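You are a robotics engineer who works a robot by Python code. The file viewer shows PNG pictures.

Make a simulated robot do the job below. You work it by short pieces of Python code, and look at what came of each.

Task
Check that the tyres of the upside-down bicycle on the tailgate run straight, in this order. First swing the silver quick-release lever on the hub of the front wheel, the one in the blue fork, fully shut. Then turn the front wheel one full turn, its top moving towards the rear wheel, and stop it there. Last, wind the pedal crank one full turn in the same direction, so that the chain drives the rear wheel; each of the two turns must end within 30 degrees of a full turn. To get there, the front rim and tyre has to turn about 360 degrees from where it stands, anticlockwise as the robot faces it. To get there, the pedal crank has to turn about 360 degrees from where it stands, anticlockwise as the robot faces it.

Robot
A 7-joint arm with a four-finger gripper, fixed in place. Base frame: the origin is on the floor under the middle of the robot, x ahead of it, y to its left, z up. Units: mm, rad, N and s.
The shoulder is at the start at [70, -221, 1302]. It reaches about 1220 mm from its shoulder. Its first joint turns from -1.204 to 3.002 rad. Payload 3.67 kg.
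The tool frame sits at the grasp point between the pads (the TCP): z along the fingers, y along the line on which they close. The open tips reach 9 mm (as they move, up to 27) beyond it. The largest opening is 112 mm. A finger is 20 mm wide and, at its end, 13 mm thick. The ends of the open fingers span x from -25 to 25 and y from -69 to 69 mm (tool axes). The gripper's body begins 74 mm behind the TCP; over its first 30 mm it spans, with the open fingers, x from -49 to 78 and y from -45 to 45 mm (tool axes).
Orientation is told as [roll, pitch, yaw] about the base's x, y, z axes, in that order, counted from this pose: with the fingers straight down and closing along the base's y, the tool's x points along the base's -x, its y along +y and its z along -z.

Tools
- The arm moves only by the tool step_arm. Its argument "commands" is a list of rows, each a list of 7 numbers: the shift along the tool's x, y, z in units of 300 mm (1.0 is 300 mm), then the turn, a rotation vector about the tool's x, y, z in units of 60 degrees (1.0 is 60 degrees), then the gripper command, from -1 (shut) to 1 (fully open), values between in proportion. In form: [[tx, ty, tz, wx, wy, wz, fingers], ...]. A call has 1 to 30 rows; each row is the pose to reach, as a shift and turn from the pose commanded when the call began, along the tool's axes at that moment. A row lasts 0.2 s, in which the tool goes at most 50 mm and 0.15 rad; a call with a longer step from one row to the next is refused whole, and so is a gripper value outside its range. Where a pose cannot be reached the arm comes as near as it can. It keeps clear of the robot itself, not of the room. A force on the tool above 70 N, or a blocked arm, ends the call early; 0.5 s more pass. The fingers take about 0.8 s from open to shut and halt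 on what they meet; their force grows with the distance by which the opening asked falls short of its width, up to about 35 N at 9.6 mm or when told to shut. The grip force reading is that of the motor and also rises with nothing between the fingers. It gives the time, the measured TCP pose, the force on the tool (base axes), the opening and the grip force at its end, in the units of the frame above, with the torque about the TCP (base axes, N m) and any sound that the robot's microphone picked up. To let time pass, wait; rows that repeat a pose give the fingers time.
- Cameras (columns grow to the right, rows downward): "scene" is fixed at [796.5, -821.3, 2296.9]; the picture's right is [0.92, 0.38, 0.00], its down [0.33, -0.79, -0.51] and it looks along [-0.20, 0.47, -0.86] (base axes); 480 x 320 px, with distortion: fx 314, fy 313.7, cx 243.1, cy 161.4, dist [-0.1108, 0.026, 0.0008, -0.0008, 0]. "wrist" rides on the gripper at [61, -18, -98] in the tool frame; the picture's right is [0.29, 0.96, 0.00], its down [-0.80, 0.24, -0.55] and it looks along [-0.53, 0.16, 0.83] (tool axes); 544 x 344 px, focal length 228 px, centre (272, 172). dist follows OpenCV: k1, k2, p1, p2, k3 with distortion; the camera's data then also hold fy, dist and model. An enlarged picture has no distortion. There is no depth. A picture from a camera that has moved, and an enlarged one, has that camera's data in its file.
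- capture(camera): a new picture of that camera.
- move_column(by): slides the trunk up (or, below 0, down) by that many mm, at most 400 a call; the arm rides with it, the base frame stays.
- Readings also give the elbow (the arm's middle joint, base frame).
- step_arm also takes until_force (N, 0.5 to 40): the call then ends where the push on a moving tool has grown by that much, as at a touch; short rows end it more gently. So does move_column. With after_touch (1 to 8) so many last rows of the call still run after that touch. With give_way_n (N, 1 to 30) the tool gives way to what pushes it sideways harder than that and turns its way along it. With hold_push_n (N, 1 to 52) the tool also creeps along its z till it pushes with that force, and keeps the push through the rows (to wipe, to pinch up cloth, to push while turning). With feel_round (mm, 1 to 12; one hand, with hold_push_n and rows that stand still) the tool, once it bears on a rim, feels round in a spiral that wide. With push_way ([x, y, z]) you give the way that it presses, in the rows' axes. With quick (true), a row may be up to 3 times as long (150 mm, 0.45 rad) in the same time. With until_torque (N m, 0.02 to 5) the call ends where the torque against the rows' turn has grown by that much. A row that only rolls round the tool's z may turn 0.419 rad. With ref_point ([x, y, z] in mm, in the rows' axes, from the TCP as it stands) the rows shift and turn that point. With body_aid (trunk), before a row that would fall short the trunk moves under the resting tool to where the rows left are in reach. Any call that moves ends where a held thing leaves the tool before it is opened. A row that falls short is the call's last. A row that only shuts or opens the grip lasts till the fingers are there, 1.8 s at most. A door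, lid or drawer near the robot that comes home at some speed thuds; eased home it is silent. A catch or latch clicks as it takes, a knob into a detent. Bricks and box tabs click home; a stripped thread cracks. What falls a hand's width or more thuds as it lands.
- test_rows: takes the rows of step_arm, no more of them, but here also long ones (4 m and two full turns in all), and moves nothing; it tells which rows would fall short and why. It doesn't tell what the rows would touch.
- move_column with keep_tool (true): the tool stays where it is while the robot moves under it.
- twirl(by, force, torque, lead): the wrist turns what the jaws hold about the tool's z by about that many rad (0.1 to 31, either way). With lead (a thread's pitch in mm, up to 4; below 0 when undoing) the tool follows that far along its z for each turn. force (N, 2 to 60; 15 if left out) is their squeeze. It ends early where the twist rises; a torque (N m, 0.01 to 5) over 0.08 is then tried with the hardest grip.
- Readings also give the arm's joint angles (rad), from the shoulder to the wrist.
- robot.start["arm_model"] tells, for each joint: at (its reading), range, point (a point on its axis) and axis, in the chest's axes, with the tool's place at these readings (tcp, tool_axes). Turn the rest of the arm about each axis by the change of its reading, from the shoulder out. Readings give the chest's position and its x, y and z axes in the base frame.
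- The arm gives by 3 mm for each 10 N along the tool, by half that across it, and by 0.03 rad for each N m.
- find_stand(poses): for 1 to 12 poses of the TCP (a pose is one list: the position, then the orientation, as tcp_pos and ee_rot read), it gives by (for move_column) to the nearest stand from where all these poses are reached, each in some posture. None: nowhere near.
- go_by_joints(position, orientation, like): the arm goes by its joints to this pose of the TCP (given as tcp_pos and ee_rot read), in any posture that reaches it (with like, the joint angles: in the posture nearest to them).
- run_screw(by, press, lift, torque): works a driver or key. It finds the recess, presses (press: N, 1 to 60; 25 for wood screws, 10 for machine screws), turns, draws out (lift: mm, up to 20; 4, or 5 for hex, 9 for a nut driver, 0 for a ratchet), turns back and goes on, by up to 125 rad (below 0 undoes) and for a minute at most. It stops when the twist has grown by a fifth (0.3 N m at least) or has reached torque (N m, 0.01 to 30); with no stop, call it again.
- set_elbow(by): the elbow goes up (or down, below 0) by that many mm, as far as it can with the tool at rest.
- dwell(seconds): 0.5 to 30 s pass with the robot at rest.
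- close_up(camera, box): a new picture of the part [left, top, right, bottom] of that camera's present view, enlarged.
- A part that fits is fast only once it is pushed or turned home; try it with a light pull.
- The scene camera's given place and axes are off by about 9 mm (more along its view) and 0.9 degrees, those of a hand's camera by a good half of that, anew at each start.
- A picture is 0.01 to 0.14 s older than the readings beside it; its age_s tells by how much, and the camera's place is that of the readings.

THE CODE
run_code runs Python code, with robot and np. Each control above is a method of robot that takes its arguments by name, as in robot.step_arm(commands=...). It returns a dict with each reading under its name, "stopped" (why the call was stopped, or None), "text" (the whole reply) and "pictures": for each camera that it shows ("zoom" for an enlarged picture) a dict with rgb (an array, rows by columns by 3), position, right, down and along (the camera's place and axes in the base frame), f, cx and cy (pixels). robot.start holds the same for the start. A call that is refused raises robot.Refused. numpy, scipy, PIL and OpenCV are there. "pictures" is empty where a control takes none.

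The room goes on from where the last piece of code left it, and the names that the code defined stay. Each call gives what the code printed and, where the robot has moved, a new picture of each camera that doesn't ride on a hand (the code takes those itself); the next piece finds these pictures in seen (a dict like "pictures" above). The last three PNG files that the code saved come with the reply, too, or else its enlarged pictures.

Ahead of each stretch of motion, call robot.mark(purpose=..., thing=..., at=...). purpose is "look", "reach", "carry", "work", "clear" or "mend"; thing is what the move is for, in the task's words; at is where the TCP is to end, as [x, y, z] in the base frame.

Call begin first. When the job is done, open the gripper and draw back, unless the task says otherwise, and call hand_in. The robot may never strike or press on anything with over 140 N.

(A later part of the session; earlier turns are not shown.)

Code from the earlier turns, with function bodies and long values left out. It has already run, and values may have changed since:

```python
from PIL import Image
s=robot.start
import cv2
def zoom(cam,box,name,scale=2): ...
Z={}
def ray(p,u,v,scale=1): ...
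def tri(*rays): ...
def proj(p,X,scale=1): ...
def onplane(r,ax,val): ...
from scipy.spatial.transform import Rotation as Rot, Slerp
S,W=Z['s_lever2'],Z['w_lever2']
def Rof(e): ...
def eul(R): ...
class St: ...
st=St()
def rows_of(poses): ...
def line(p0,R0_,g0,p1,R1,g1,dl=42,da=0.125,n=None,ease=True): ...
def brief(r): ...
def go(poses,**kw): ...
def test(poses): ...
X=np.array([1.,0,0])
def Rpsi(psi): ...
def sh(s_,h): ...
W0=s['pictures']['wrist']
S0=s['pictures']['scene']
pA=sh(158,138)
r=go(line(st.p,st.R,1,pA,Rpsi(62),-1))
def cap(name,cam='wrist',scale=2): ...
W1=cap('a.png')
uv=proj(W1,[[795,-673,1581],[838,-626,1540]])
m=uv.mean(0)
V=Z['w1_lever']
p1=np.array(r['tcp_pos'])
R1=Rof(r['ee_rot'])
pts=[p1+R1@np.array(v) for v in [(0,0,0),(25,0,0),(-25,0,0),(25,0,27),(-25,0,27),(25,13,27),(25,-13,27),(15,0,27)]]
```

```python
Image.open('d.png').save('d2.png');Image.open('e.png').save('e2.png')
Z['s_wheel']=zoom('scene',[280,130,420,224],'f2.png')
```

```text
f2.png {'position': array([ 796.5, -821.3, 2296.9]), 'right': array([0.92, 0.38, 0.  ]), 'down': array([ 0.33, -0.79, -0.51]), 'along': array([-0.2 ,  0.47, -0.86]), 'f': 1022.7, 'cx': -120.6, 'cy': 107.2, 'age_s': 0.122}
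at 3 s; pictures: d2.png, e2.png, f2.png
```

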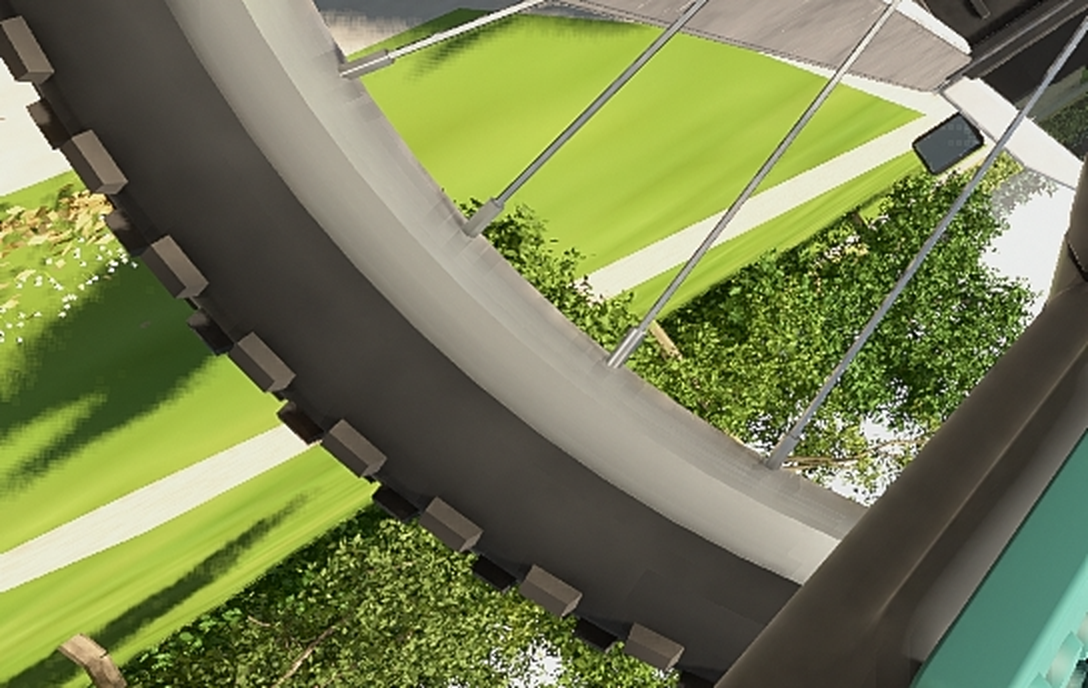

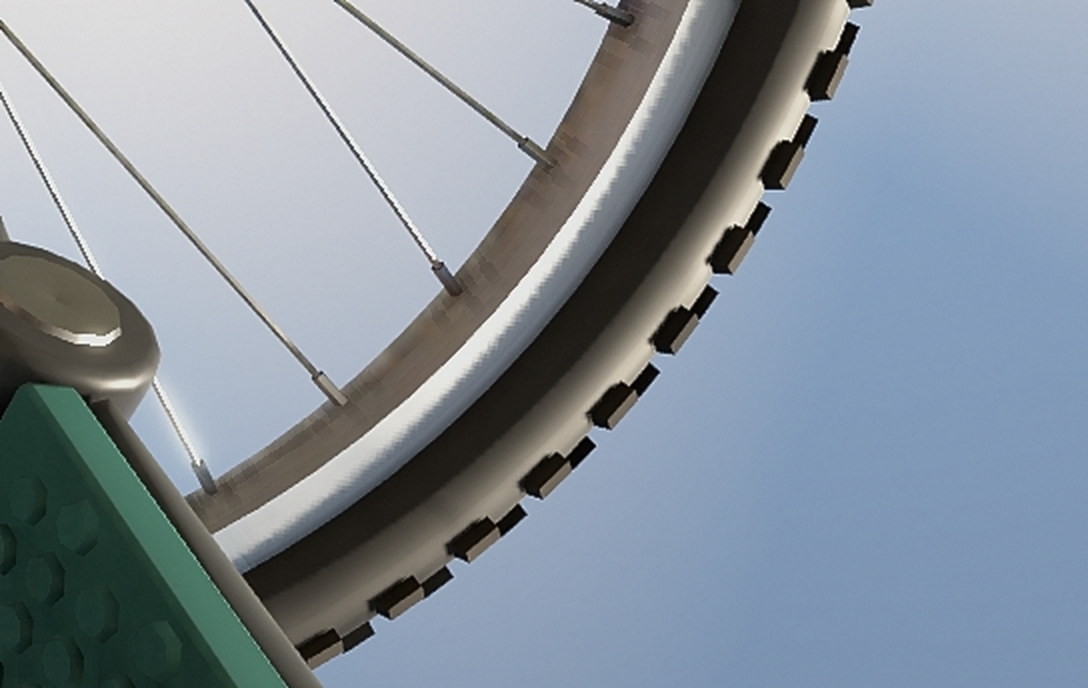

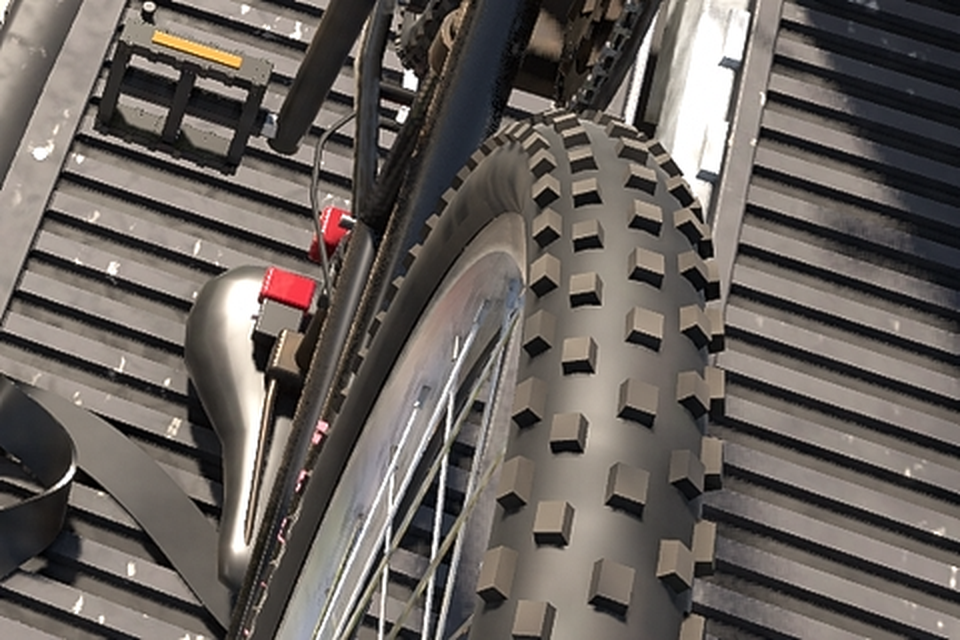

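```python
from scipy.optimize import least_squares
nip=[('w1_l',320,103),('w1_l',352,298),('w1_l',415,484),('w1_l',505,654),('w1_lb',470,232),('w1_lb',612,364),('w1_lb',773,465),
 ('w1_rb',211,490),('w1_rb',341,403),('w1_rb',456,292),('w1_rb',549,164),('w1_r',543,603),('w1_r',595,455),('w1_r',626,297),('w1_r',632,134)]
for k,u,v in nip:
    q=onplane(ray(Z[k],u,v,2),0,905); d=q-np.array([905,-626,1543]); print(k,q,np.hypot(d[1],d[2]).round(1),np.degrees(np.arctan2(d[2],d[1])).round(1))
im=Image.fromarray(Z['w_wheel']['rgb']); im.crop((270,70,450,310)).resize((720,960),Image.LANCZOS).save('a.png')
im.crop((70,40,280,140)).resize((1050,500),Image.LANCZOS).save('b.png')
```

```text
w1_l [ 905.   -837.93 1391.14] 260.7 -144.4
w1_l [ 905.   -860.34 1430.32] 260.0 -154.3
w1_l [ 905.   -876.23 1473.17] 259.8 -164.4
w1_l [ 905.   -884.95 1518.33] 260.1 -174.6
w1_lb [ 905.   -884.9  1564.34] 259.8 175.3
w1_lb [ 905.   -877.72 1608.91] 260.2 165.3
w1_lb [ 905.   -861.6  1652.03] 259.6 155.2
w1_rb [ 905.   -649.91 1802.53] 260.6 95.3
w1_rb [ 905.   -604.59 1803.61] 261.5 85.3
w1_rb [ 905.   -559.15 1795.97] 261.7 75.2
w1_rb [ 905.   -516.98 1780.17] 261.0 65.3
w1_r [ 905.   -475.88 1759.42] 263.4 55.3
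w1_r [ 905.   -440.34 1730.12] 263.6 45.2
w1_r [ 905.   -410.22 1695.22] 264.1 35.2
w1_r [ 905.   -387.4  1655.88] 264.0 25.3
at 3 s; pictures: a.png, b.png
```

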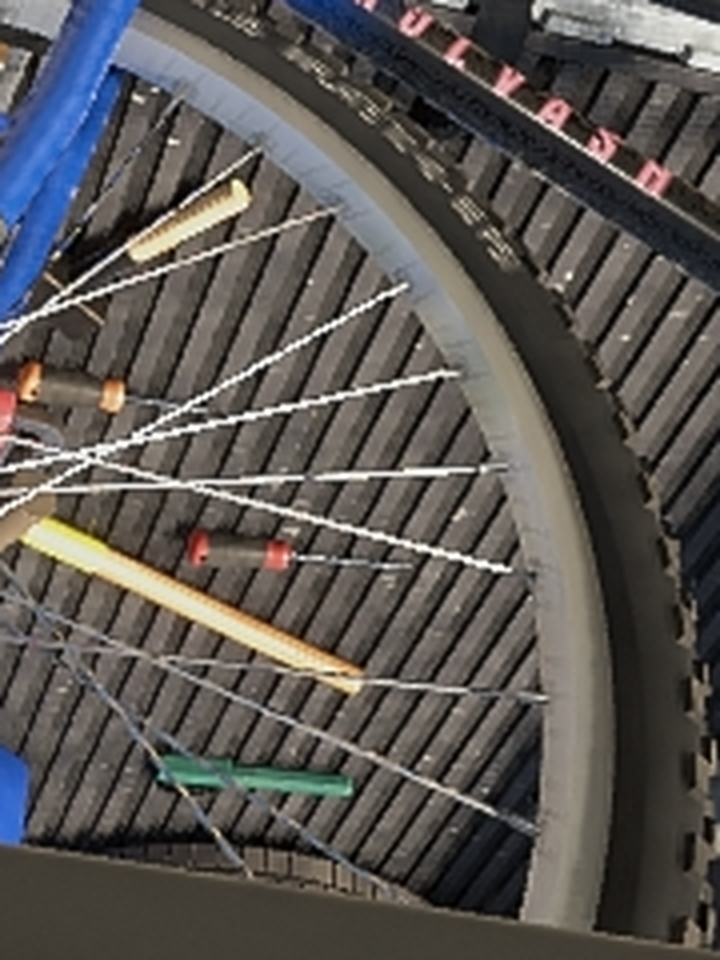

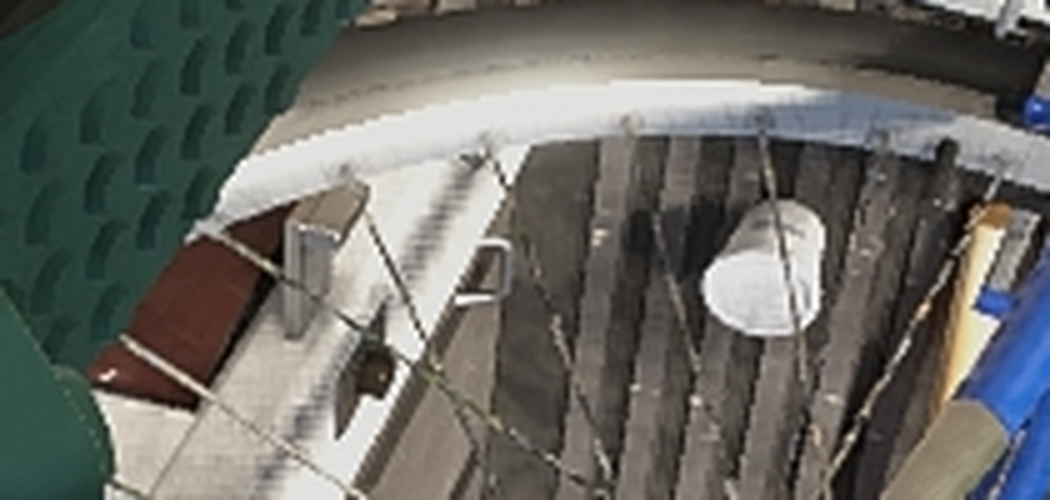

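```python
for k,v in Z.items(): v['cam']='scene' if k.startswith('s_') else 'wrist'
W1['cam']='wrist';W0['cam']='wrist';S0['cam']='scene'
CAL={'wrist':np.zeros(6),'scene':np.zeros(6)}
def corr(p,cal=None):
    c=(cal or CAL)[p['cam']]
    M=np.stack([p['right'],p['down'],p['along']],1); U,_,Vt=np.linalg.svd(M); M=U@Vt
    q=dict(p); q['position']=np.array(p['position'])+M@c[:3]; M=M@Rot.from_rotvec(np.radians(c[3:])).as_matrix()
    q['right'],q['down'],q['along']=M.T; return q
nip0=[(270+u/4,70+v/4) for u,v in [(188,90),(268,145),(343,207),(412,285),(470,372),(510,467),(530,574),(553,700),(545,835)]]+[(70+u/5,40+v/5) for u,v in [(345,172),(487,140),(627,122),(760,122),(882,138),(1003,165)]]
NO=[]  # pic,u,v,nominal angle, sigma px
for k,u,v in nip:
    q=onplane(ray(Z[k],u,v,2),0,905); d=q-np.array([905,-626,1543]); t=np.degrees(np.arctan2(d[2],d[1])); NO.append((Z[k],u/2,v/2,round((t-5)/10)*10+5,1.2))
for u,v in nip0:
    q=onplane(ray(Z['w_wheel'],u,v),0,905); d=q-np.array([905,-626,1543]); t=np.degrees(np.arctan2(d[2],d[1])); print(round(t,1),np.hypot(d[1],d[2]).round(1),end='; '); NO.append((Z['w_wheel'],u,v,round((t-5)/10)*10+5,1.5))
print()
FE={'tip':[(S,72,355),(W,148,325),(V,546,436)],'pr+':[(S,570,157),(W,685,518),(V,716,172)],'pr-':[(S,515,350),(W,441,475),(V,478,183)],
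    'bend':[(S,295,282),(W,435,345)],'handle':[(Z['w1_m'],488,325),(Z['w_wheel'],464,527)],'green':[(Z['w1_m'],780,45),(Z['w_wheel'],714,533)],
    'redlight':[(Z['s_wheel'],288,288),(Z['w_crank'],358,42)]}
FE.pop('green')
def wheelpt(w,ang,rad=None,off=0):
    Rw=Rot.from_euler('yz',np.radians(w[3:5])).as_matrix(); t=np.radians(np.atleast_1d(ang)+w[6]); rad=w[5] if rad is None else rad
    return w[:3]+(Rw@np.stack([0*t+off,rad*np.cos(t),rad*np.sin(t)])).T
KNOWN=[(Z['s_f'],518,478,p1+R1@np.array([-25,0,25]),2.0),(Z['w1_f'],540,152,p1+R1@np.array([23.5,0,25]),1.5)]
def fit(x0=None):
    names=list(FE)
    P0=[tri(*[ray(p,u,v,2) for p,u,v in FE[n]])[0] for n in names]
    x=np.r_[CAL['wrist'],CAL['scene'],[905,-626,1543,0,0,261,0],np.ravel(P0)]
    def res(x):
        cal={'wrist':x[:6],'scene':x[6:12]}; w=x[12:19]; cache={}
        def C(p):
            if id(p) not in cache: cache[id(p)]=corr(p,cal)
            return cache[id(p)]
        o=[x[:3]/3,x[3:6]/0.33,x[6:9]/6,x[9:12]/0.55]
        for p,u,v,t,sg in NO: o.append((proj(C(p),wheelpt(w,t))[0]-[u,v])/sg)
        for i,n in enumerate(names):
            for p,u,v in FE[n]: o.append((proj(C(p),x[19+3*i:22+3*i])[0]-[u/2,v/2])/max(1.0,p['f']/900))
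        for p,u,v,Xk,sg in KNOWN:
            dist=np.linalg.norm(Xk-p['position']); o.append((proj(C(p),Xk)[0]-[u/2,v/2])*dist/p['f']/sg)
        return np.concatenate(o)
    so=least_squares(res,x,loss='soft_l1',x_scale='jac')
    x=so.x; cov=np.linalg.pinv(so.jac.T@so.jac); sd=np.sqrt(np.diag(cov))
    CAL['wrist']=x[:6];CAL['scene']=x[6:12]
    print('wrist',x[:6],sd[:6],'\nscene',x[6:12],sd[6:12],'\nwheel',x[12:19],sd[12:19],'rms',np.sqrt(np.mean(so.fun**2)))
    F={n:x[19+3*i:22+3*i] for i,n in enumerate(names)}
    for i,n in enumerate(names): print(n,F[n],sd[19+3*i:22+3*i])
    return x[12:19],F,so
wh,F,so=fit(); print(so.fun.round(1))
```

```text
-64.6 258.9; -54.6 258.0; -44.7 259.5; -34.3 260.0; -24.3 260.9; -14.7 259.6; -4.9 255.5; 5.4 259.3; 15.6 259.5; -134.7 260.5; -124.8 259.9; -114.7 260.8; -104.7 260.6; -95.2 259.1; -85.3 259.0; 
wrist [-2.03 -3.05  2.56 -0.08  0.07 -0.28] [1.26 1.32 1.18 0.28 0.13 0.21] 
scene [-2.59  1.97  0.61  0.11 -0.29  0.2 ] [4.98 4.05 5.2  0.28 0.42 0.47] 
wheel [ 904.7  -626.1  1540.93    0.23    0.24  259.07    0.2 ] [2.71 1.34 1.9  0.29 0.2  1.75 0.23] rms 2.1788277117521755
tip [ 788.95 -674.58 1583.  ] [1.95 1.19 1.25]
pr+ [ 849.34 -611.49 1552.54] [2.17 1.33 1.67]
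pr- [ 852.78 -641.41 1535.72] [2.27 1.32 1.63]
bend [ 816.59 -646.07 1557.39] [2.15 1.27 1.78]
handle [2138.24 -559.81 1022.9 ] [50.57  4.63 21.43]
redlight [868.94   6.08 954.37] [ 8.63 11.23 18.84]
[ -0.7  -1.    0.9  -0.2   0.2  -0.9  -0.4   0.3   0.1   0.2  -0.5   0.4
   0.3  -0.4  -0.2   0.8  -0.    0.8   0.5  -0.1  -0.4  -0.4   0.5  -0.4
  -0.9   0.    0.5   0.5   0.3  -0.4  -0.    0.3   1.5   0.5  -0.8  -0.5
  -0.6  -0.   -0.6   0.4   0.2  -0.2   0.   -0.4   0.2  -0.5  -0.   -0.1
  -0.5  -0.5  -0.9  -0.6  -0.1   0.    1.6   0.6  -0.    0.   -0.1  -0.3
   0.1   0.1   0.2  -0.1  -0.    0.1   0.    0.    0.8  -0.2   1.   -0.1
  -0.3  -0.2  -0.7   1.3  -0.1  -0.4  -0.4  -0.2  -0.1   1.2  -0.2  -0.3
  -0.    4.7   8.5 -19.5   0.3   0.6   0.3  -0.4  -0.3  -0.2   0.1  -0.3
  -0.6   0.3   0.   -0.2  -0.2  -0.1   1.3  -0.2  -0.5  -0.2]
at 3 s; pictures: none, as the robot has not moved
```

```python
FE['pr-']=FE['pr-'][:2]
FE['capout']=[(S,420,232),(W,593,345)];FE['capin']=[(S,520,265),(W,590,410)];FE['root']=[(S,420,195),(W,655,305)]
wh,F,so=fit()
C0=wh[:3]
for n in('tip','bend','root','capout','capin'):
    d=F[n]-C0; print(n,F[n],'r',np.hypot(d[1],d[2]).round(1),'ang',np.degrees(np.arctan2(d[2],d[1])).round(1))
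d=F['tip']-F['root']; print(np.degrees(np.arctan2(d[2],d[1])))
print('lever dia',100/2/V['f']*np.linalg.norm(F['tip']-V['position']))
```

```text
wrist [-1.98 -3.14  2.34 -0.12  0.05 -0.3 ] [1.26 1.31 1.18 0.29 0.14 0.21] 
scene [-1.96  3.04  1.89  0.16 -0.36  0.18] [4.91 4.16 5.42 0.28 0.42 0.44] 
wheel [ 905.28 -626.09 1540.8     0.15    0.18  259.53    0.19] [2.73 1.34 1.92 0.3  0.2  1.75 0.23] rms 0.47472754430270253
tip [ 788.92 -674.63 1583.01] [1.84 1.16 1.24]
pr+ [ 849.19 -611.64 1552.64] [2.13 1.3  1.69]
pr- [ 849.93 -642.42 1552.4 ] [2.2  1.31 1.87]
bend [ 816.28 -646.14 1558.19] [2.13 1.28 1.76]
handle [2151.25 -559.5  1018.54] [50.95  4.66 21.71]
redlight [867.05   2.85 959.36] [ 8.55 11.01 18.63]
capout [ 832.02 -628.31 1542.4 ] [2.2  1.31 1.9 ]
capin [ 847.83 -626.81 1540.47] [2.24 1.33 1.97]
root [ 830.45 -621.84 1536.05] [2.26 1.34 1.99]
tip [ 788.92 -674.63 1583.01] r 64.3 ang 139.0
bend [ 816.28 -646.14 1558.19] r 26.5 ang 139.1
root [ 830.45 -621.84 1536.05] r 6.4 ang -48.2
capout [ 832.02 -628.31 1542.4 ] r 2.7 ang 144.2
capin [ 847.83 -626.81 1540.47] r 0.8 ang -155.3
138.34405943600134
lever dia 12.786345451242594
at 3 s; pictures: none, as the robot has not moved
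```

```python
b=np.array([0,np.cos(np.radians(139)),np.sin(np.radians(139))]); a=np.cross(b,X)
def ring(c,d,r,n=24):
    d=d/np.linalg.norm(d); e=np.cross(d,a); e/=np.linalg.norm(e); f=np.cross(d,e); t=np.linspace(0,2*np.pi,n+1)
    return c+r*(np.outer(np.cos(t),e)+np.outer(np.sin(t),f))
def overlay(p,curves,name,scale=2,cols=None):
    im=cv2.resize(p['rgb'],None,fx=scale,fy=scale,interpolation=cv2.INTER_CUBIC).copy(); q=corr(p)
    for i,c_ in enumerate(curves):
        c_=np.atleast_2d(c_); ok=(c_-q['position'])@q['along']>20
        if not ok.any(): continue
        uv=proj(q,c_[ok],scale); col=(cols or [(255,0,0),(0,255,0),(0,160,255),(255,0,255),(255,200,0)]); col=col[i%len(col)]
        uv=np.clip(uv,-5000,5000)
        if len(uv)==1: cv2.circle(im,tuple(int(v) for v in uv[0]),4,col,1,cv2.LINE_AA)
        else: cv2.polylines(im,[np.round(uv*16).astype(np.int32)],False,col,1,cv2.LINE_AA,4)
    Image.fromarray(im).save(name)
ax=lambda x:np.array([x,-626.6,1540.8])
d1=F['bend']-F['root']; d2=F['tip']-F['bend']
cur=[ring(F['tip'],d2,6.4),ring(F['bend'],d1+d2,6),ring(ax(828),d1,6),ring(ax(832),X,8),ring(ax(848),X,10)]
overlay(S,cur,'a.png');overlay(W,cur,'b.png');overlay(V,cur,'c.png')
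```

```text
at 3 s; pictures: a.png, b.png, c.png
```

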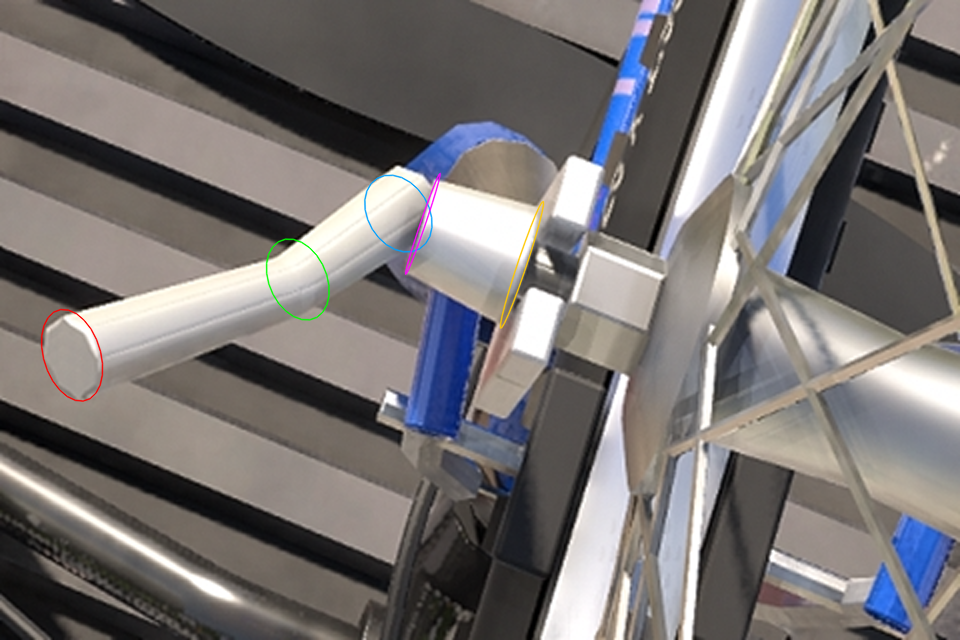

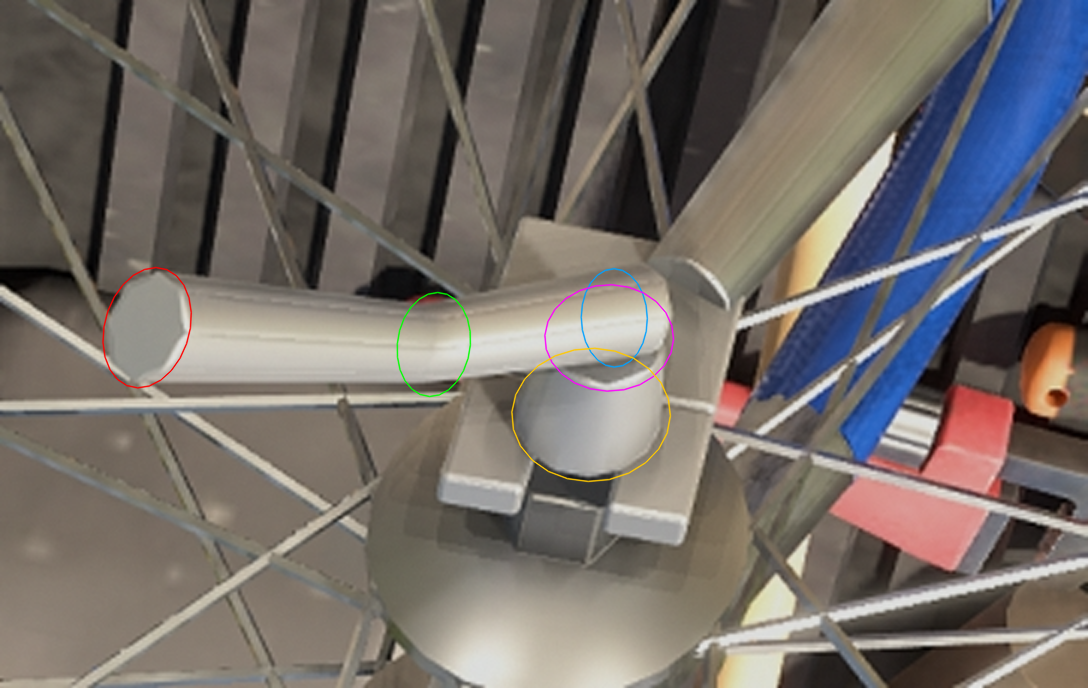

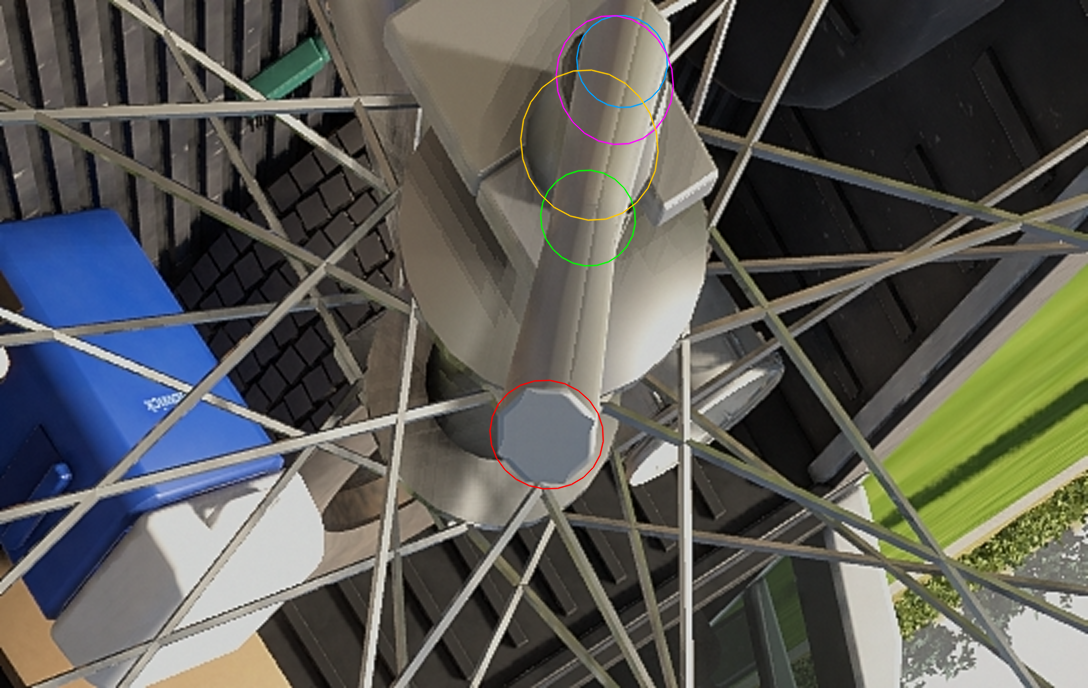

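```python
P=np.array([828.5,-626.6,1540.8])
TIPZ=25.5
def psi_of(phi): return np.interp(phi,[20,31,70,120,190],[61,62,70,85,108])
def lever_pts(phi):
    f=np.radians(phi); B=29.2*np.array([np.cos(f-np.radians(7)),np.sin(f-np.radians(7))]); T=74.5*np.array([np.cos(f),np.sin(f)])
    return np.r_[np.linspace([0,0],B,15),np.linspace(B,T,40)]
def finger_pose(phi,rho=61,psi=None):
    psi=psi_of(phi) if psi is None else psi; q=np.radians(psi)
    z=-np.array([np.cos(q),np.sin(q)]); x=np.array([-np.sin(q),np.cos(q)]); L=lever_pts(phi)
    for al in np.arange(phi-35,phi,0.05):
        c=rho*np.array([np.cos(np.radians(al)),np.sin(np.radians(al))]); t=c-24.5*x-TIPZ*z
        lx=(L-t)@x; lz=(L-t)@z
        d=np.hypot(np.maximum(abs(lx)-21.5,0),np.maximum(lz-(TIPZ-3),0))-3
        if d.min()<5.5: break
    return t,psi
def fp(phi,**k):
    t,psi=finger_pose(phi,**k); return (sh(*t),Rpsi(psi),-1)
for ph in (20,31,50,70,90,120,150,170,180,185): print(ph,finger_pose(ph),fp(ph)[0])
def sync():
    st.p=np.array(st.last['tcp_pos']); st.R=Rof(st.last['ee_rot'])
sync()
pre=fp(22)
path=line(st.p,st.R,-1,pre[0],pre[1],-1,dl=32)
test(path+[fp(p_) for p_ in range(30,190,8)])
r=go(path)
print(pre[0],eul(pre[1]))
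W2=cap('a.png');W2['cam']='wrist'
Z['s_2']=zoom('scene',[245,235,335,295],'b.png');Z['s_2']['cam']='scene'
```

```text
20 (array([94.75,  8.24]), np.float64(61.0)) [ 820.26 -698.11 1602.96]
31 (array([92.23, 27.88]), np.float64(62.0)) [ 800.62 -696.2  1601.31]
50 (array([78.95, 53.13]), np.float64(65.8974358974359)) [ 775.37 -686.19 1592.6 ]
70 (array([58.44, 70.43]), np.float64(70.0)) [ 758.07 -670.7  1579.14]
90 (array([35.68, 79.54]), np.float64(76.0)) [ 748.96 -653.53 1564.21]
120 (array([ 0.85, 78.55]), np.float64(85.0)) [ 749.95 -627.24 1541.36]
150 (array([-27.62,  62.6 ]), np.float64(94.85714285714286)) [ 765.9  -605.75 1522.68]
170 (array([-39.83,  46.1 ]), np.float64(101.42857142857143)) [ 782.4  -596.54 1514.67]
180 (array([-43.48,  36.95]), np.float64(104.71428571428572)) [ 791.55 -593.79 1512.28]
185 (array([-44.67,  32.27]), np.float64(106.35714285714286)) [ 796.23 -592.89 1511.5 ]
every row is in reach
{'stopped': None, 'time': 4.9, 'tcp_pos': [814.7, -699.9, 1601.0], 'ee_rot': [1.177, -0.613, -0.943], 'ft_force': [-1.1, 0.4, -0.1], 'torque': [-0.01, 0.0, -0.03], 'grip_width': 0.0, 'grip_force': 28.7, 'joint angles': [2.641, 0.304, -0.864, 1.199, 1.485, -1.276, -0.74], 'elbow': [327.8, -402.6, 1718.2]}
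{"joints allow a turn about the tool's z of": [3.665, -2.269]}
[ 816.16 -698.09 1602.95] [ 1.17 -0.61 -0.94]
b.png {'position': array([ 796.5, -821.3, 2296.9]), 'right': array([0.92, 0.38, 0.  ]), 'down': array([ 0.33, -0.79, -0.51]), 'along': array([-0.2 ,  0.47, -0.86]), 'f': 1581.0, 'cx': -3.5, 'cy': -373.1, 'age_s': 0.13}
at 5 s; pictures: scene, a.png, b.png
```

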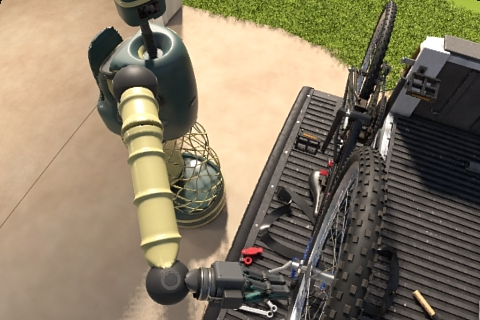

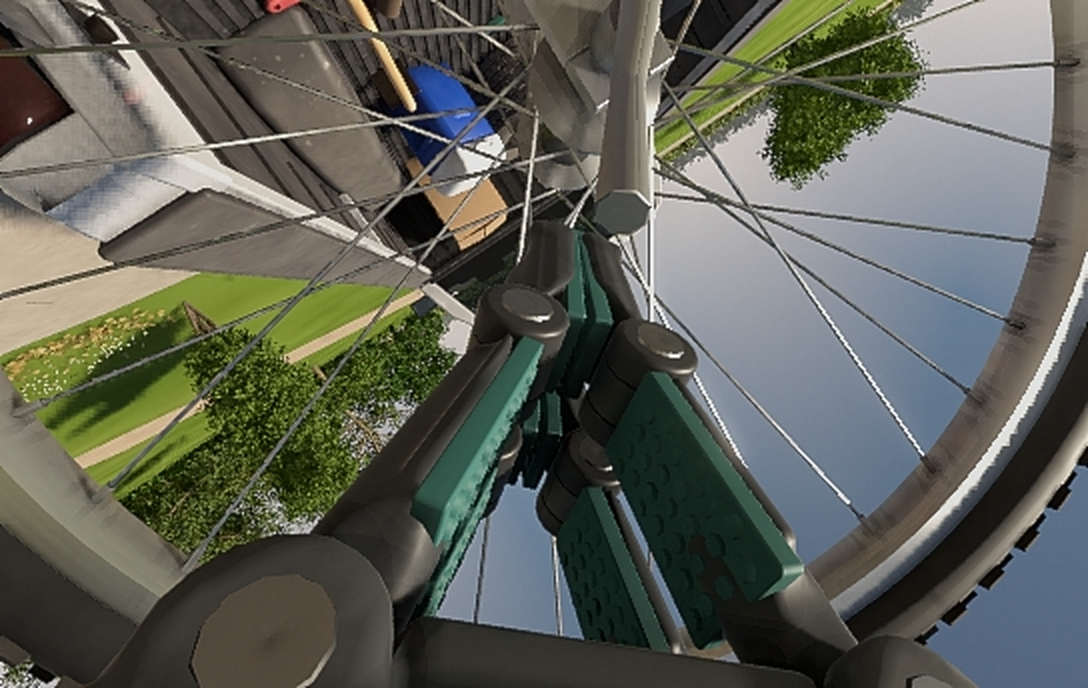

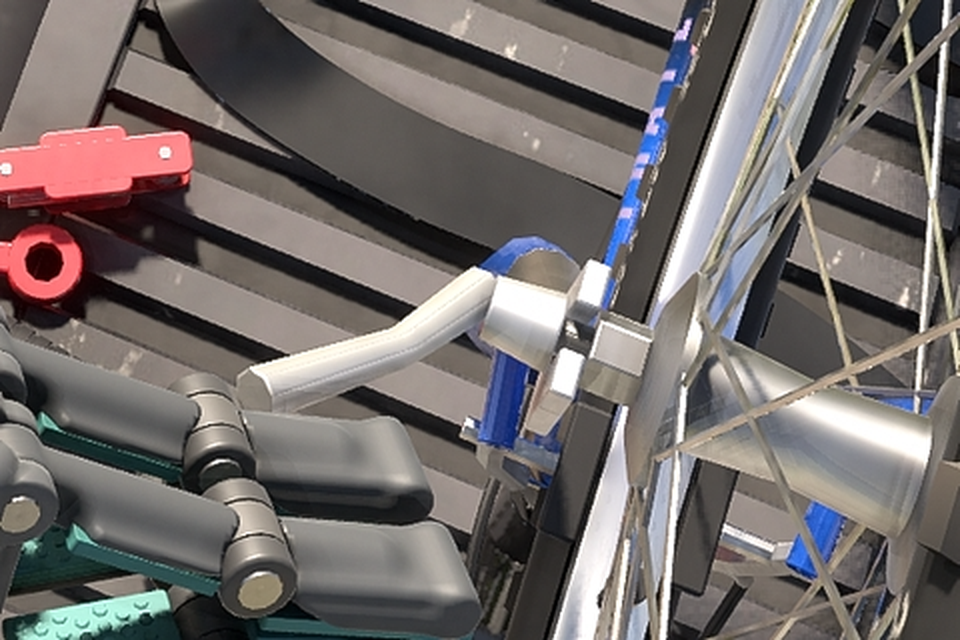

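```python
# true commanded pose (rows were counted from the measured pose last time)
c1p,c1R=pA,Rpsi(62)
bb=np.array([0,-0.75,0.66]); bb/=np.linalg.norm(bb); _b=b; b=bb; c1R=Rpsi(62); b=_b
st.p=c1p+c1R@(R1.T@(pre[0]-p1)); st.R=c1R@R1.T@pre[1]; print(st.p,eul(st.R))
FE['tip'].append((W2,622,213))
def addnips(p,uvs,scale=2,sg=0.8):
    for u,v in uvs:
        q=onplane(ray(corr(p),u,v,scale),0,wh[0]); d=q-wh[:3]; t=np.degrees(np.arctan2(d[2],d[1])); print(round(t,1),np.hypot(d[1],d[2]).round(1),end='; ')
        NO.append((p,u/scale,v/scale,round((t-5)/10)*10+5,sg))
addnips(W2,[(1078,63),(1073,157),(1053,244),(1024,326),(980,399),(934,471),(869,525),(17,413),(99,495),(186,571)])
print(); wh,F,so=fit()
p2=np.array(r['tcp_pos']);R2=Rof(r['ee_rot'])
print('tip in tool',R2.T@(F['tip']-p2), 'lateral',(F['tip']-P)@a)
```

```text
[ 815.11 -700.49 1600.52] [ 1.18 -0.61 -0.94]
25.9 256.1; 36.0 257.5; 45.8 256.8; 55.7 257.4; 65.6 254.5; 75.7 258.1; 85.8 253.1; -175.1 255.7; 175.2 254.4; 164.9 257.9; 
wrist [-1.2  -5.59  3.64 -0.88  0.09 -0.28] [1.45 1.01 0.97 0.15 0.11 0.14] 
scene [-3.33  2.31 -3.58  0.25  0.12  0.18] [4.78 4.01 5.65 0.26 0.39 0.45] 
wheel [ 913.55 -624.27 1542.06   -0.52   -0.15  263.44    0.36] [1.53 1.31 1.51 0.21 0.14 0.83 0.15] rms 0.8373731414480895
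tip [ 793.62 -673.12 1583.58] [1.43 1.24 1.19]
pr+ [ 854.8  -609.88 1553.92] [1.68 1.33 1.43]
pr- [ 855.22 -640.82 1553.95] [1.81 1.36 1.68]
bend [ 821.28 -644.53 1559.38] [1.73 1.34 1.62]
handle [2219.21 -559.46 1012.9 ] [55.23  6.02 22.02]
redlight [878.75   9.25 962.81] [ 7.97 10.09 15.93]
capout [ 837.31 -626.55 1543.77] [1.8  1.35 1.71]
capin [ 853.25 -625.07 1542.01] [1.85 1.37 1.74]
root [ 835.79 -620.02 1537.41] [1.85 1.37 1.77]
tip in tool [37.87  4.42 -3.28] lateral 1.7640393488610713
at 5 s; pictures: none, as the robot has not moved
```

```python
def key(p): return (p['cam'],)+tuple(np.round(p['position'],1))
PN={}
def corr(p,cal=None,pn=None):
    c=np.array((cal or CAL)[p['cam']]); c=c+(PN if pn is None else pn).get(key(p),0)
    M=np.stack([p['right'],p['down'],p['along']],1); U,_,Vt=np.linalg.svd(M); M=U@Vt
    q=dict(p); q['position']=np.array(p['position'])+M@c[:3]; M=M@Rot.from_rotvec(np.radians(c[3:])).as_matrix()
    q['right'],q['down'],q['along']=M.T; return q
KNOWN=[(Z['s_f'],518,478,p1+R1@np.array([-25,0,25]),2.5)]
FING=[(Z['w1_f'],540,152,p1+R1@np.array([23.5,0,25]),1.5)]
def fit(show=True):
    names=list(FE)
    keys=sorted({key(o[0]) for o in NO if o[0]['cam']=='wrist'}|{key(o[0]) for n in names for o in FE[n] if o[0]['cam']=='wrist'})
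    P0=[tri(*[ray(p,u,v,2) for p,u,v in FE[n]])[0] for n in names]; nf=19+3*len(names)
    x=np.r_[CAL['wrist'],CAL['scene'],[908,-626,1541,0,0,261,0],np.ravel(P0),np.zeros(6*len(keys))]
    def res(x):
        cal={'wrist':x[:6],'scene':x[6:12]}; w=x[12:19]; cache={}; pn={k:x[nf+6*i:nf+6*i+6] for i,k in enumerate(keys)}
        def C(p):
            if id(p) not in cache: cache[id(p)]=corr(p,cal,pn)
            return cache[id(p)]
        o=[x[:3]/3,x[3:6]/0.33,x[6:9]/6,x[9:12]/0.55]+[pn[k]/[.8,.8,.8,.15,.15,.15] for k in keys]
        for p,u,v,t,sg in NO: o.append((proj(C(p),wheelpt(w,t))[0]-[u,v])/sg)
        for i,n in enumerate(names):
            for p,u,v in FE[n]: o.append((proj(C(p),x[19+3*i:22+3*i])[0]-[u/2,v/2])/max(1.0,p['f']/900))
        for p,u,v,Xk,sg in KNOWN: o.append((proj(C(p),Xk)[0]-[u/2,v/2])*np.linalg.norm(Xk-p['position'])/p['f']/sg)
        for p,u,v,Xk,sg in FING: o.append((proj(corr(p,cal,{}),Xk)[0]-[u/2,v/2])*np.linalg.norm(Xk-p['position'])/p['f']/sg)
        return np.concatenate(o)
    so=least_squares(res,x,loss='soft_l1',x_scale='jac')
    x=so.x; cov=np.linalg.pinv(so.jac.T@so.jac); sd=np.sqrt(np.diag(cov))
    CAL['wrist']=x[:6];CAL['scene']=x[6:12]; PN.clear(); PN.update({k:x[nf+6*i:nf+6*i+6] for i,k in enumerate(keys)})
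    print('wrist',x[:6],sd[:6],'\nscene',x[6:12],sd[6:12],'\nwheel',x[12:19],sd[12:19],'rms',np.sqrt(np.mean(so.fun**2)))
    for k in keys: print(k[1:],PN[k])
    F={n:x[19+3*i:22+3*i] for i,n in enumerate(names)}
    if show:
        for i,n in enumerate(names): print(n,F[n],sd[19+3*i:22+3*i])
    return x[12:19],F,so
wh,F,so=fit(); print(so.fun.round(1))
print('tip in tool',R2.T@(F['tip']-p2), 'lateral',(F['tip']-P)@a)
W2b=robot.capture(camera='wrist')['pictures']['wrist']; print(W2b['position'],W2['position'],np.abs(W2b['rgb'].astype(int)-W2['rgb']).mean())
```

```text
wrist [-1.92 -2.91  0.76 -0.19  0.06 -0.29] [1.43 1.44 1.79 0.28 0.17 0.25] 
scene [-2.53  3.16  0.13  0.19 -0.21  0.13] [4.75 4.22 5.16 0.29 0.4  0.44] 
wheel [ 907.2  -625.86 1541.49    0.05    0.19  260.81    0.29] [2.63 1.6  1.92 0.29 0.22 1.59 0.27] rms 0.6692260469376511
(np.float64(372.9), np.float64(-610.9), np.float64(1886.6)) [ 0.2   0.04 -0.13 -0.    0.02 -0.01]
(np.float64(583.5), np.float64(-747.7), np.float64(1628.3)) [-0.28  0.07  1.71 -0.06  0.03  0.07]
(np.float64(701.3), np.float64(-707.2), np.float64(1584.3)) [ 0.21 -0.2  -0.74  0.02 -0.02 -0.11]
tip [ 790.58 -674.54 1583.45] [1.82 1.39 1.44]
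pr+ [ 850.97 -611.25 1553.23] [2.12 1.55 1.75]
pr- [ 851.68 -642.15 1553.02] [2.2  1.56 1.96]
bend [ 817.96 -645.9  1558.74] [2.12 1.52 1.88]
handle [2150.06 -559.74 1023.55] [56.09  6.64 24.03]
redlight [870.85   8.19 955.07] [ 8.33 11.04 18.04]
capout [ 833.78 -627.98 1542.91] [2.19 1.56 1.99]
capin [ 849.62 -626.47 1541.01] [2.24 1.58 2.03]
root [ 832.22 -621.48 1536.52] [2.24 1.59 2.06]
[-0.6 -1.   0.3 -0.6  0.2 -0.9 -0.4  0.5  0.   0.3 -0.4  0.2  0.3  0.1
 -0.2 -0.   0.1 -0.1 -0.4  0.1  2.1 -0.4  0.2  0.5  0.3 -0.2 -0.9  0.1
 -0.1 -0.7  0.4 -0.3 -0.1  0.9  0.1  0.8  0.5 -0.1 -0.4 -0.5  0.5 -0.5
 -1.  -0.   0.4  0.5  0.2 -0.3 -0.1  0.4  1.5  0.5 -0.8 -0.4 -0.6  0.
 -0.6  0.4  0.2 -0.1  0.1 -0.4  0.3 -0.6  0.1 -0.1 -0.5 -0.5 -0.8 -0.5
 -0.   0.1  1.7  0.7  0.   0.  -0.  -0.3  0.2 -0.2  0.3 -0.4  0.1 -0.1
  0.1 -0.1  1.  -0.3  1.1 -0.2  0.3 -0.6 -0.8 -1.1 -0.2 -0.2 -0.9  0.2
  1.2  1.9 -1.3 -0.6  2.5  2.8 -0.2 -0.2 -0.7  2.6  0.9 -2.4 -0.   0.1
 -0.2  0.3 -0.1 -0.2  0.3 -0.  -0.1 -0.1 -0.1  0.2 -0.  -0.1 -0.3  0.4
  0.3  0.2  0.4 -0.6 -0.4 -0.3  0.1 -0.4 -0.9  0.4  0.1 -0.2 -0.2 -0.1
  0.1 -0.1 -0.1 -0.1 -0.   0.1  0.   0.  -0.3  0.4  0.3  0.2  0.5 -0.3
 -0.7 -0.2]
tip in tool [38.47  3.41 -6.42] lateral 0.743540308911514
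[ 701.3 -707.2 1584.3] [ 701.3 -707.2 1584.3] 5.102091527017784
at 5 s; pictures: none, as the robot has not moved
```

```python
P=np.array([830.2,-626.2,1541.4])
robot.mark(purpose='work',thing='silver quick-release lever',at=[float(v) for v in fp(182)[0]])
r=go([fp(p_) for p_ in range(26,91,4)],until_force=12)
print(r['text'][:300])
W3=cap('a.png');W3['cam']='wrist'
Z['s_3']=zoom('scene',[245,235,335,295],'b.png');Z['s_3']['cam']='scene'
```

```text
{'stopped': None, 'time': 9.2, 'tcp_pos': [749.8, -651.6, 1564.0], 'ee_rot': [1.358, -0.69, -1.249], 'ft_force': [0.4, 0.0, -0.1], 'torque': [0.0, 0.0, -0.05], 'grip_width': 0.0, 'grip_force': 28.7, 'joint angles': [2.766, 0.138, -0.895, 1.67, 1.815, -1.138, -1.103], 'elbow': [279.8, -322.7, 1767.5]}
{"joints allow a turn about the tool's z of": [4.014, -2.618]}
time: 9.2
tcp_pos: [749.8, -651.6, 1564.0]
ee_rot: [1.358, -0.69, -1.249]
ft_force: [0.4, 0.0, -0.1]
torque: [0.0, 0.0, -0.05]
grip_width: 0.0
grip_force: 28.7
joint angles: [2.766, 0.138, -0.895, 1.67, 1.815, -1.138, -1.103]
elbow: [279.8, -322.7, 1767.5]
joints allow a turn about the tool's z of: 
b.png {'position': array([ 796.5, -821.3, 2296.9]), 'right': array([0.92, 0.38, 0.  ]), 'down': array([ 0.33, -0.79, -0.51]), 'along': array([-0.2 ,  0.47, -0.86]), 'f': 1581.0, 'cx': -3.5, 'cy': -373.1, 'age_s': 0.137}
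at 9 s; pictures: scene, a.png, b.png
```

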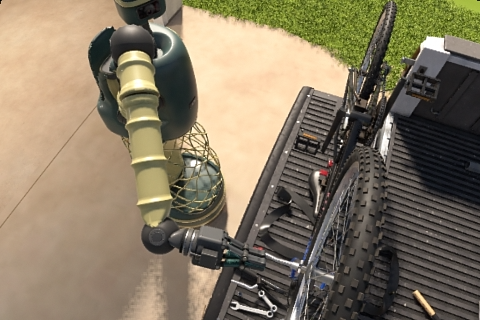

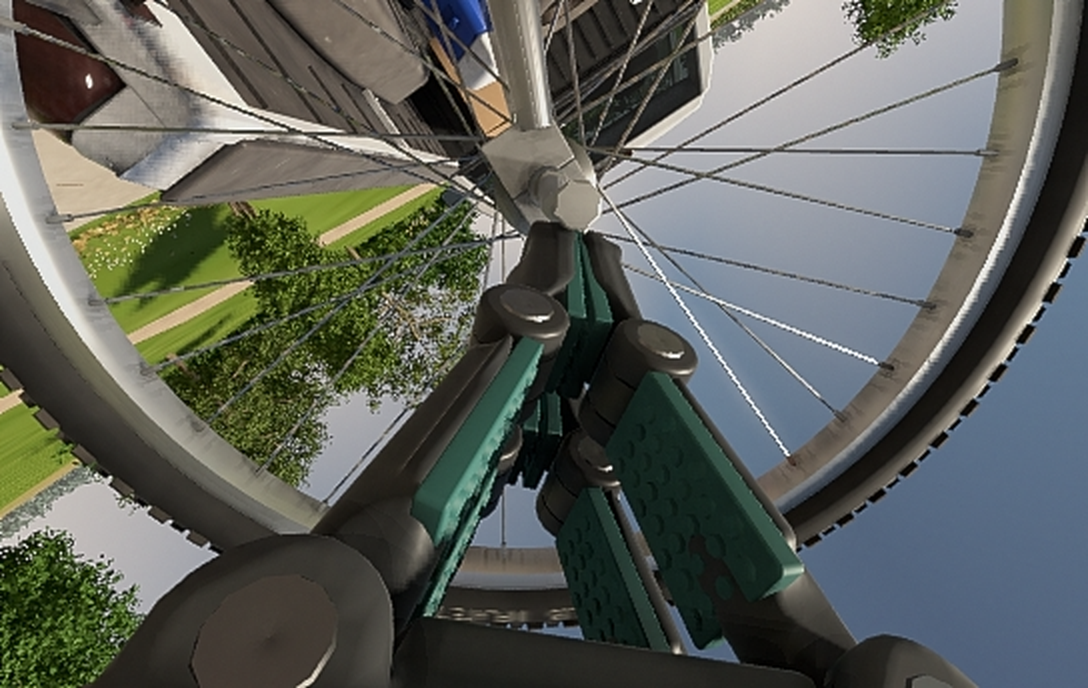

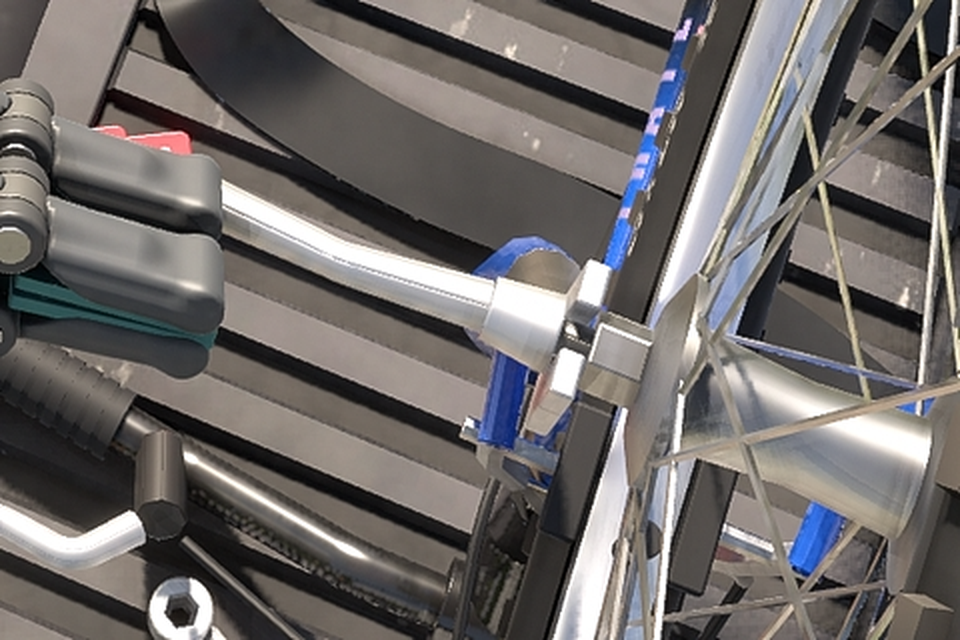

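```python
def nipang(p,uvs,scale=2):
    out=[]
    for u,v in uvs:
        q=onplane(ray(corr(p),u,v,scale),0,wh[0]); d=q-wh[:3]; out.append((round(float(np.degrees(np.arctan2(d[2],d[1]))),1),round(float(np.hypot(d[1],d[2])),1)))
    print(out); return out
nipang(W3,[(1016,63),(998,153),(972,234),(937,306),(892,368),(846,420),(796,464),(503,548),(323,505),(258,475),(198,429),(143,372),(92,302),(50,219),(14,125)])
Z['w3_l']=zoom('wrist',[230,50,350,126],'a.png');Z['w3_l']['cam']='wrist'
f=np.radians(90)
overlay(Z['s_3'],[np.array([sh(*q) for q in lever_pts(90)]),wheelpt(wh,np.arange(0,361,3))],'b.png')
overlay(Z['w3_l'],[np.array([sh(*q) for q in lever_pts(90)])],'a.png')
```

```text
[(18.6, 259.5), (28.5, 258.7), (38.5, 259.6), (48.6, 260.3), (58.8, 258.7), (68.7, 259.4), (78.7, 260.6), (129.4, 254.0), (158.9, 257.1), (168.9, 262.2), (179.0, 262.5), (-171.1, 262.4), (-161.1, 262.5), (-151.1, 261.9), (-141.4, 263.7)]
a.png {'position': array([ 641.5, -637.6, 1530.2]), 'right': array([-0.06,  0.84,  0.54]), 'down': array([-0.34, -0.53,  0.78]), 'along': array([ 0.94, -0.14,  0.32]), 'f': 1031.2, 'cx': 190.5, 'cy': 552.2, 'age_s': 0.135}
at 9 s; pictures: b.png, a.png
```

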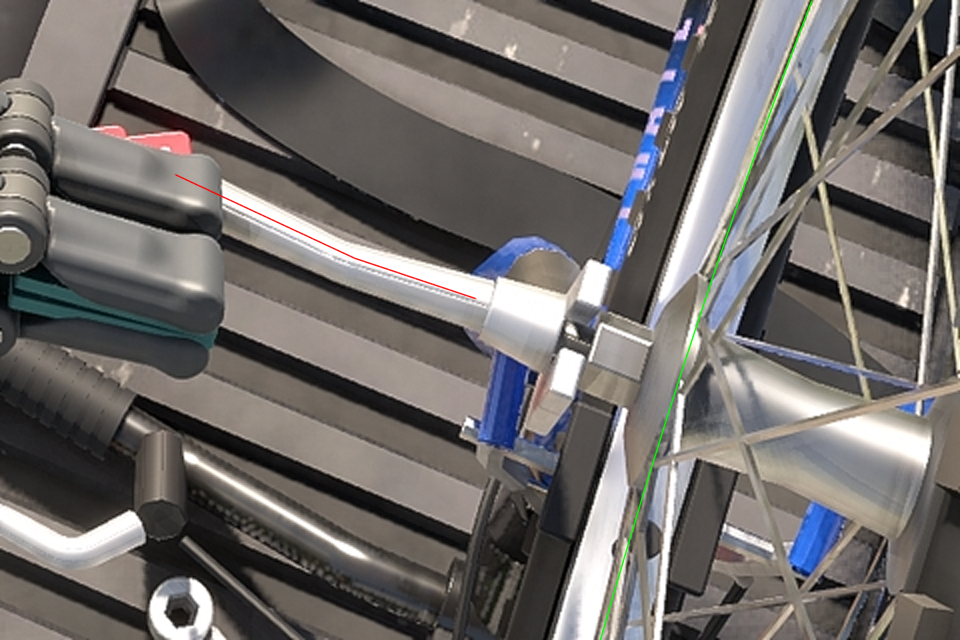

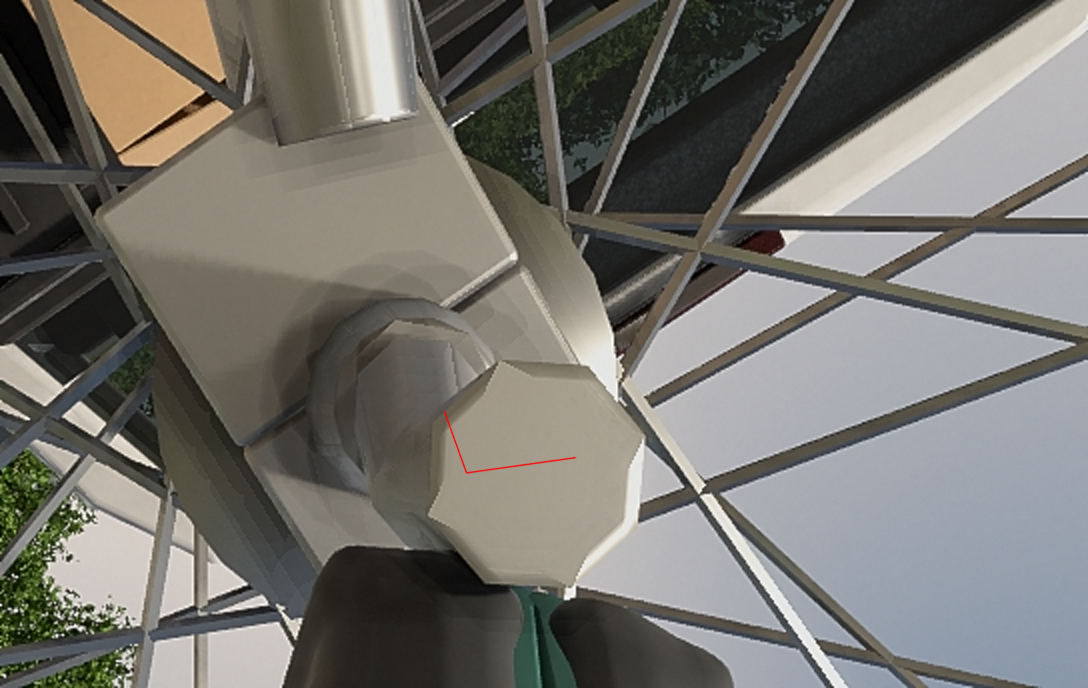

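```python
rr=robot.capture(camera='wrist'); W3b=rr['pictures']['wrist']; W3b['cam']='wrist'; print(rr.get('time'))
Z['s_wheel3']=zoom('scene',[280,130,420,224],'c.png');Z['s_wheel3']['cam']='scene'
def anag(p,q,name,scale=2):
    g=lambda p:cv2.cvtColor(p['rgb'],cv2.COLOR_RGB2GRAY)
    im=np.stack([g(p),g(q),g(q)],2); Image.fromarray(cv2.resize(im,None,fx=scale,fy=scale,interpolation=cv2.INTER_CUBIC)).save(name)
anag(W3,W3b,'a.png'); anag(Z['s_wheel'],Z['s_wheel3'],'b.png')
```

```text
None
c.png {'position': array([ 796.5, -821.3, 2296.9]), 'right': array([0.92, 0.38, 0.  ]), 'down': array([ 0.33, -0.79, -0.51]), 'along': array([-0.2 ,  0.47, -0.86]), 'f': 1022.7, 'cx': -120.6, 'cy': 107.2, 'age_s': 0.137}
at 9 s; pictures: c.png, a.png, b.png
```

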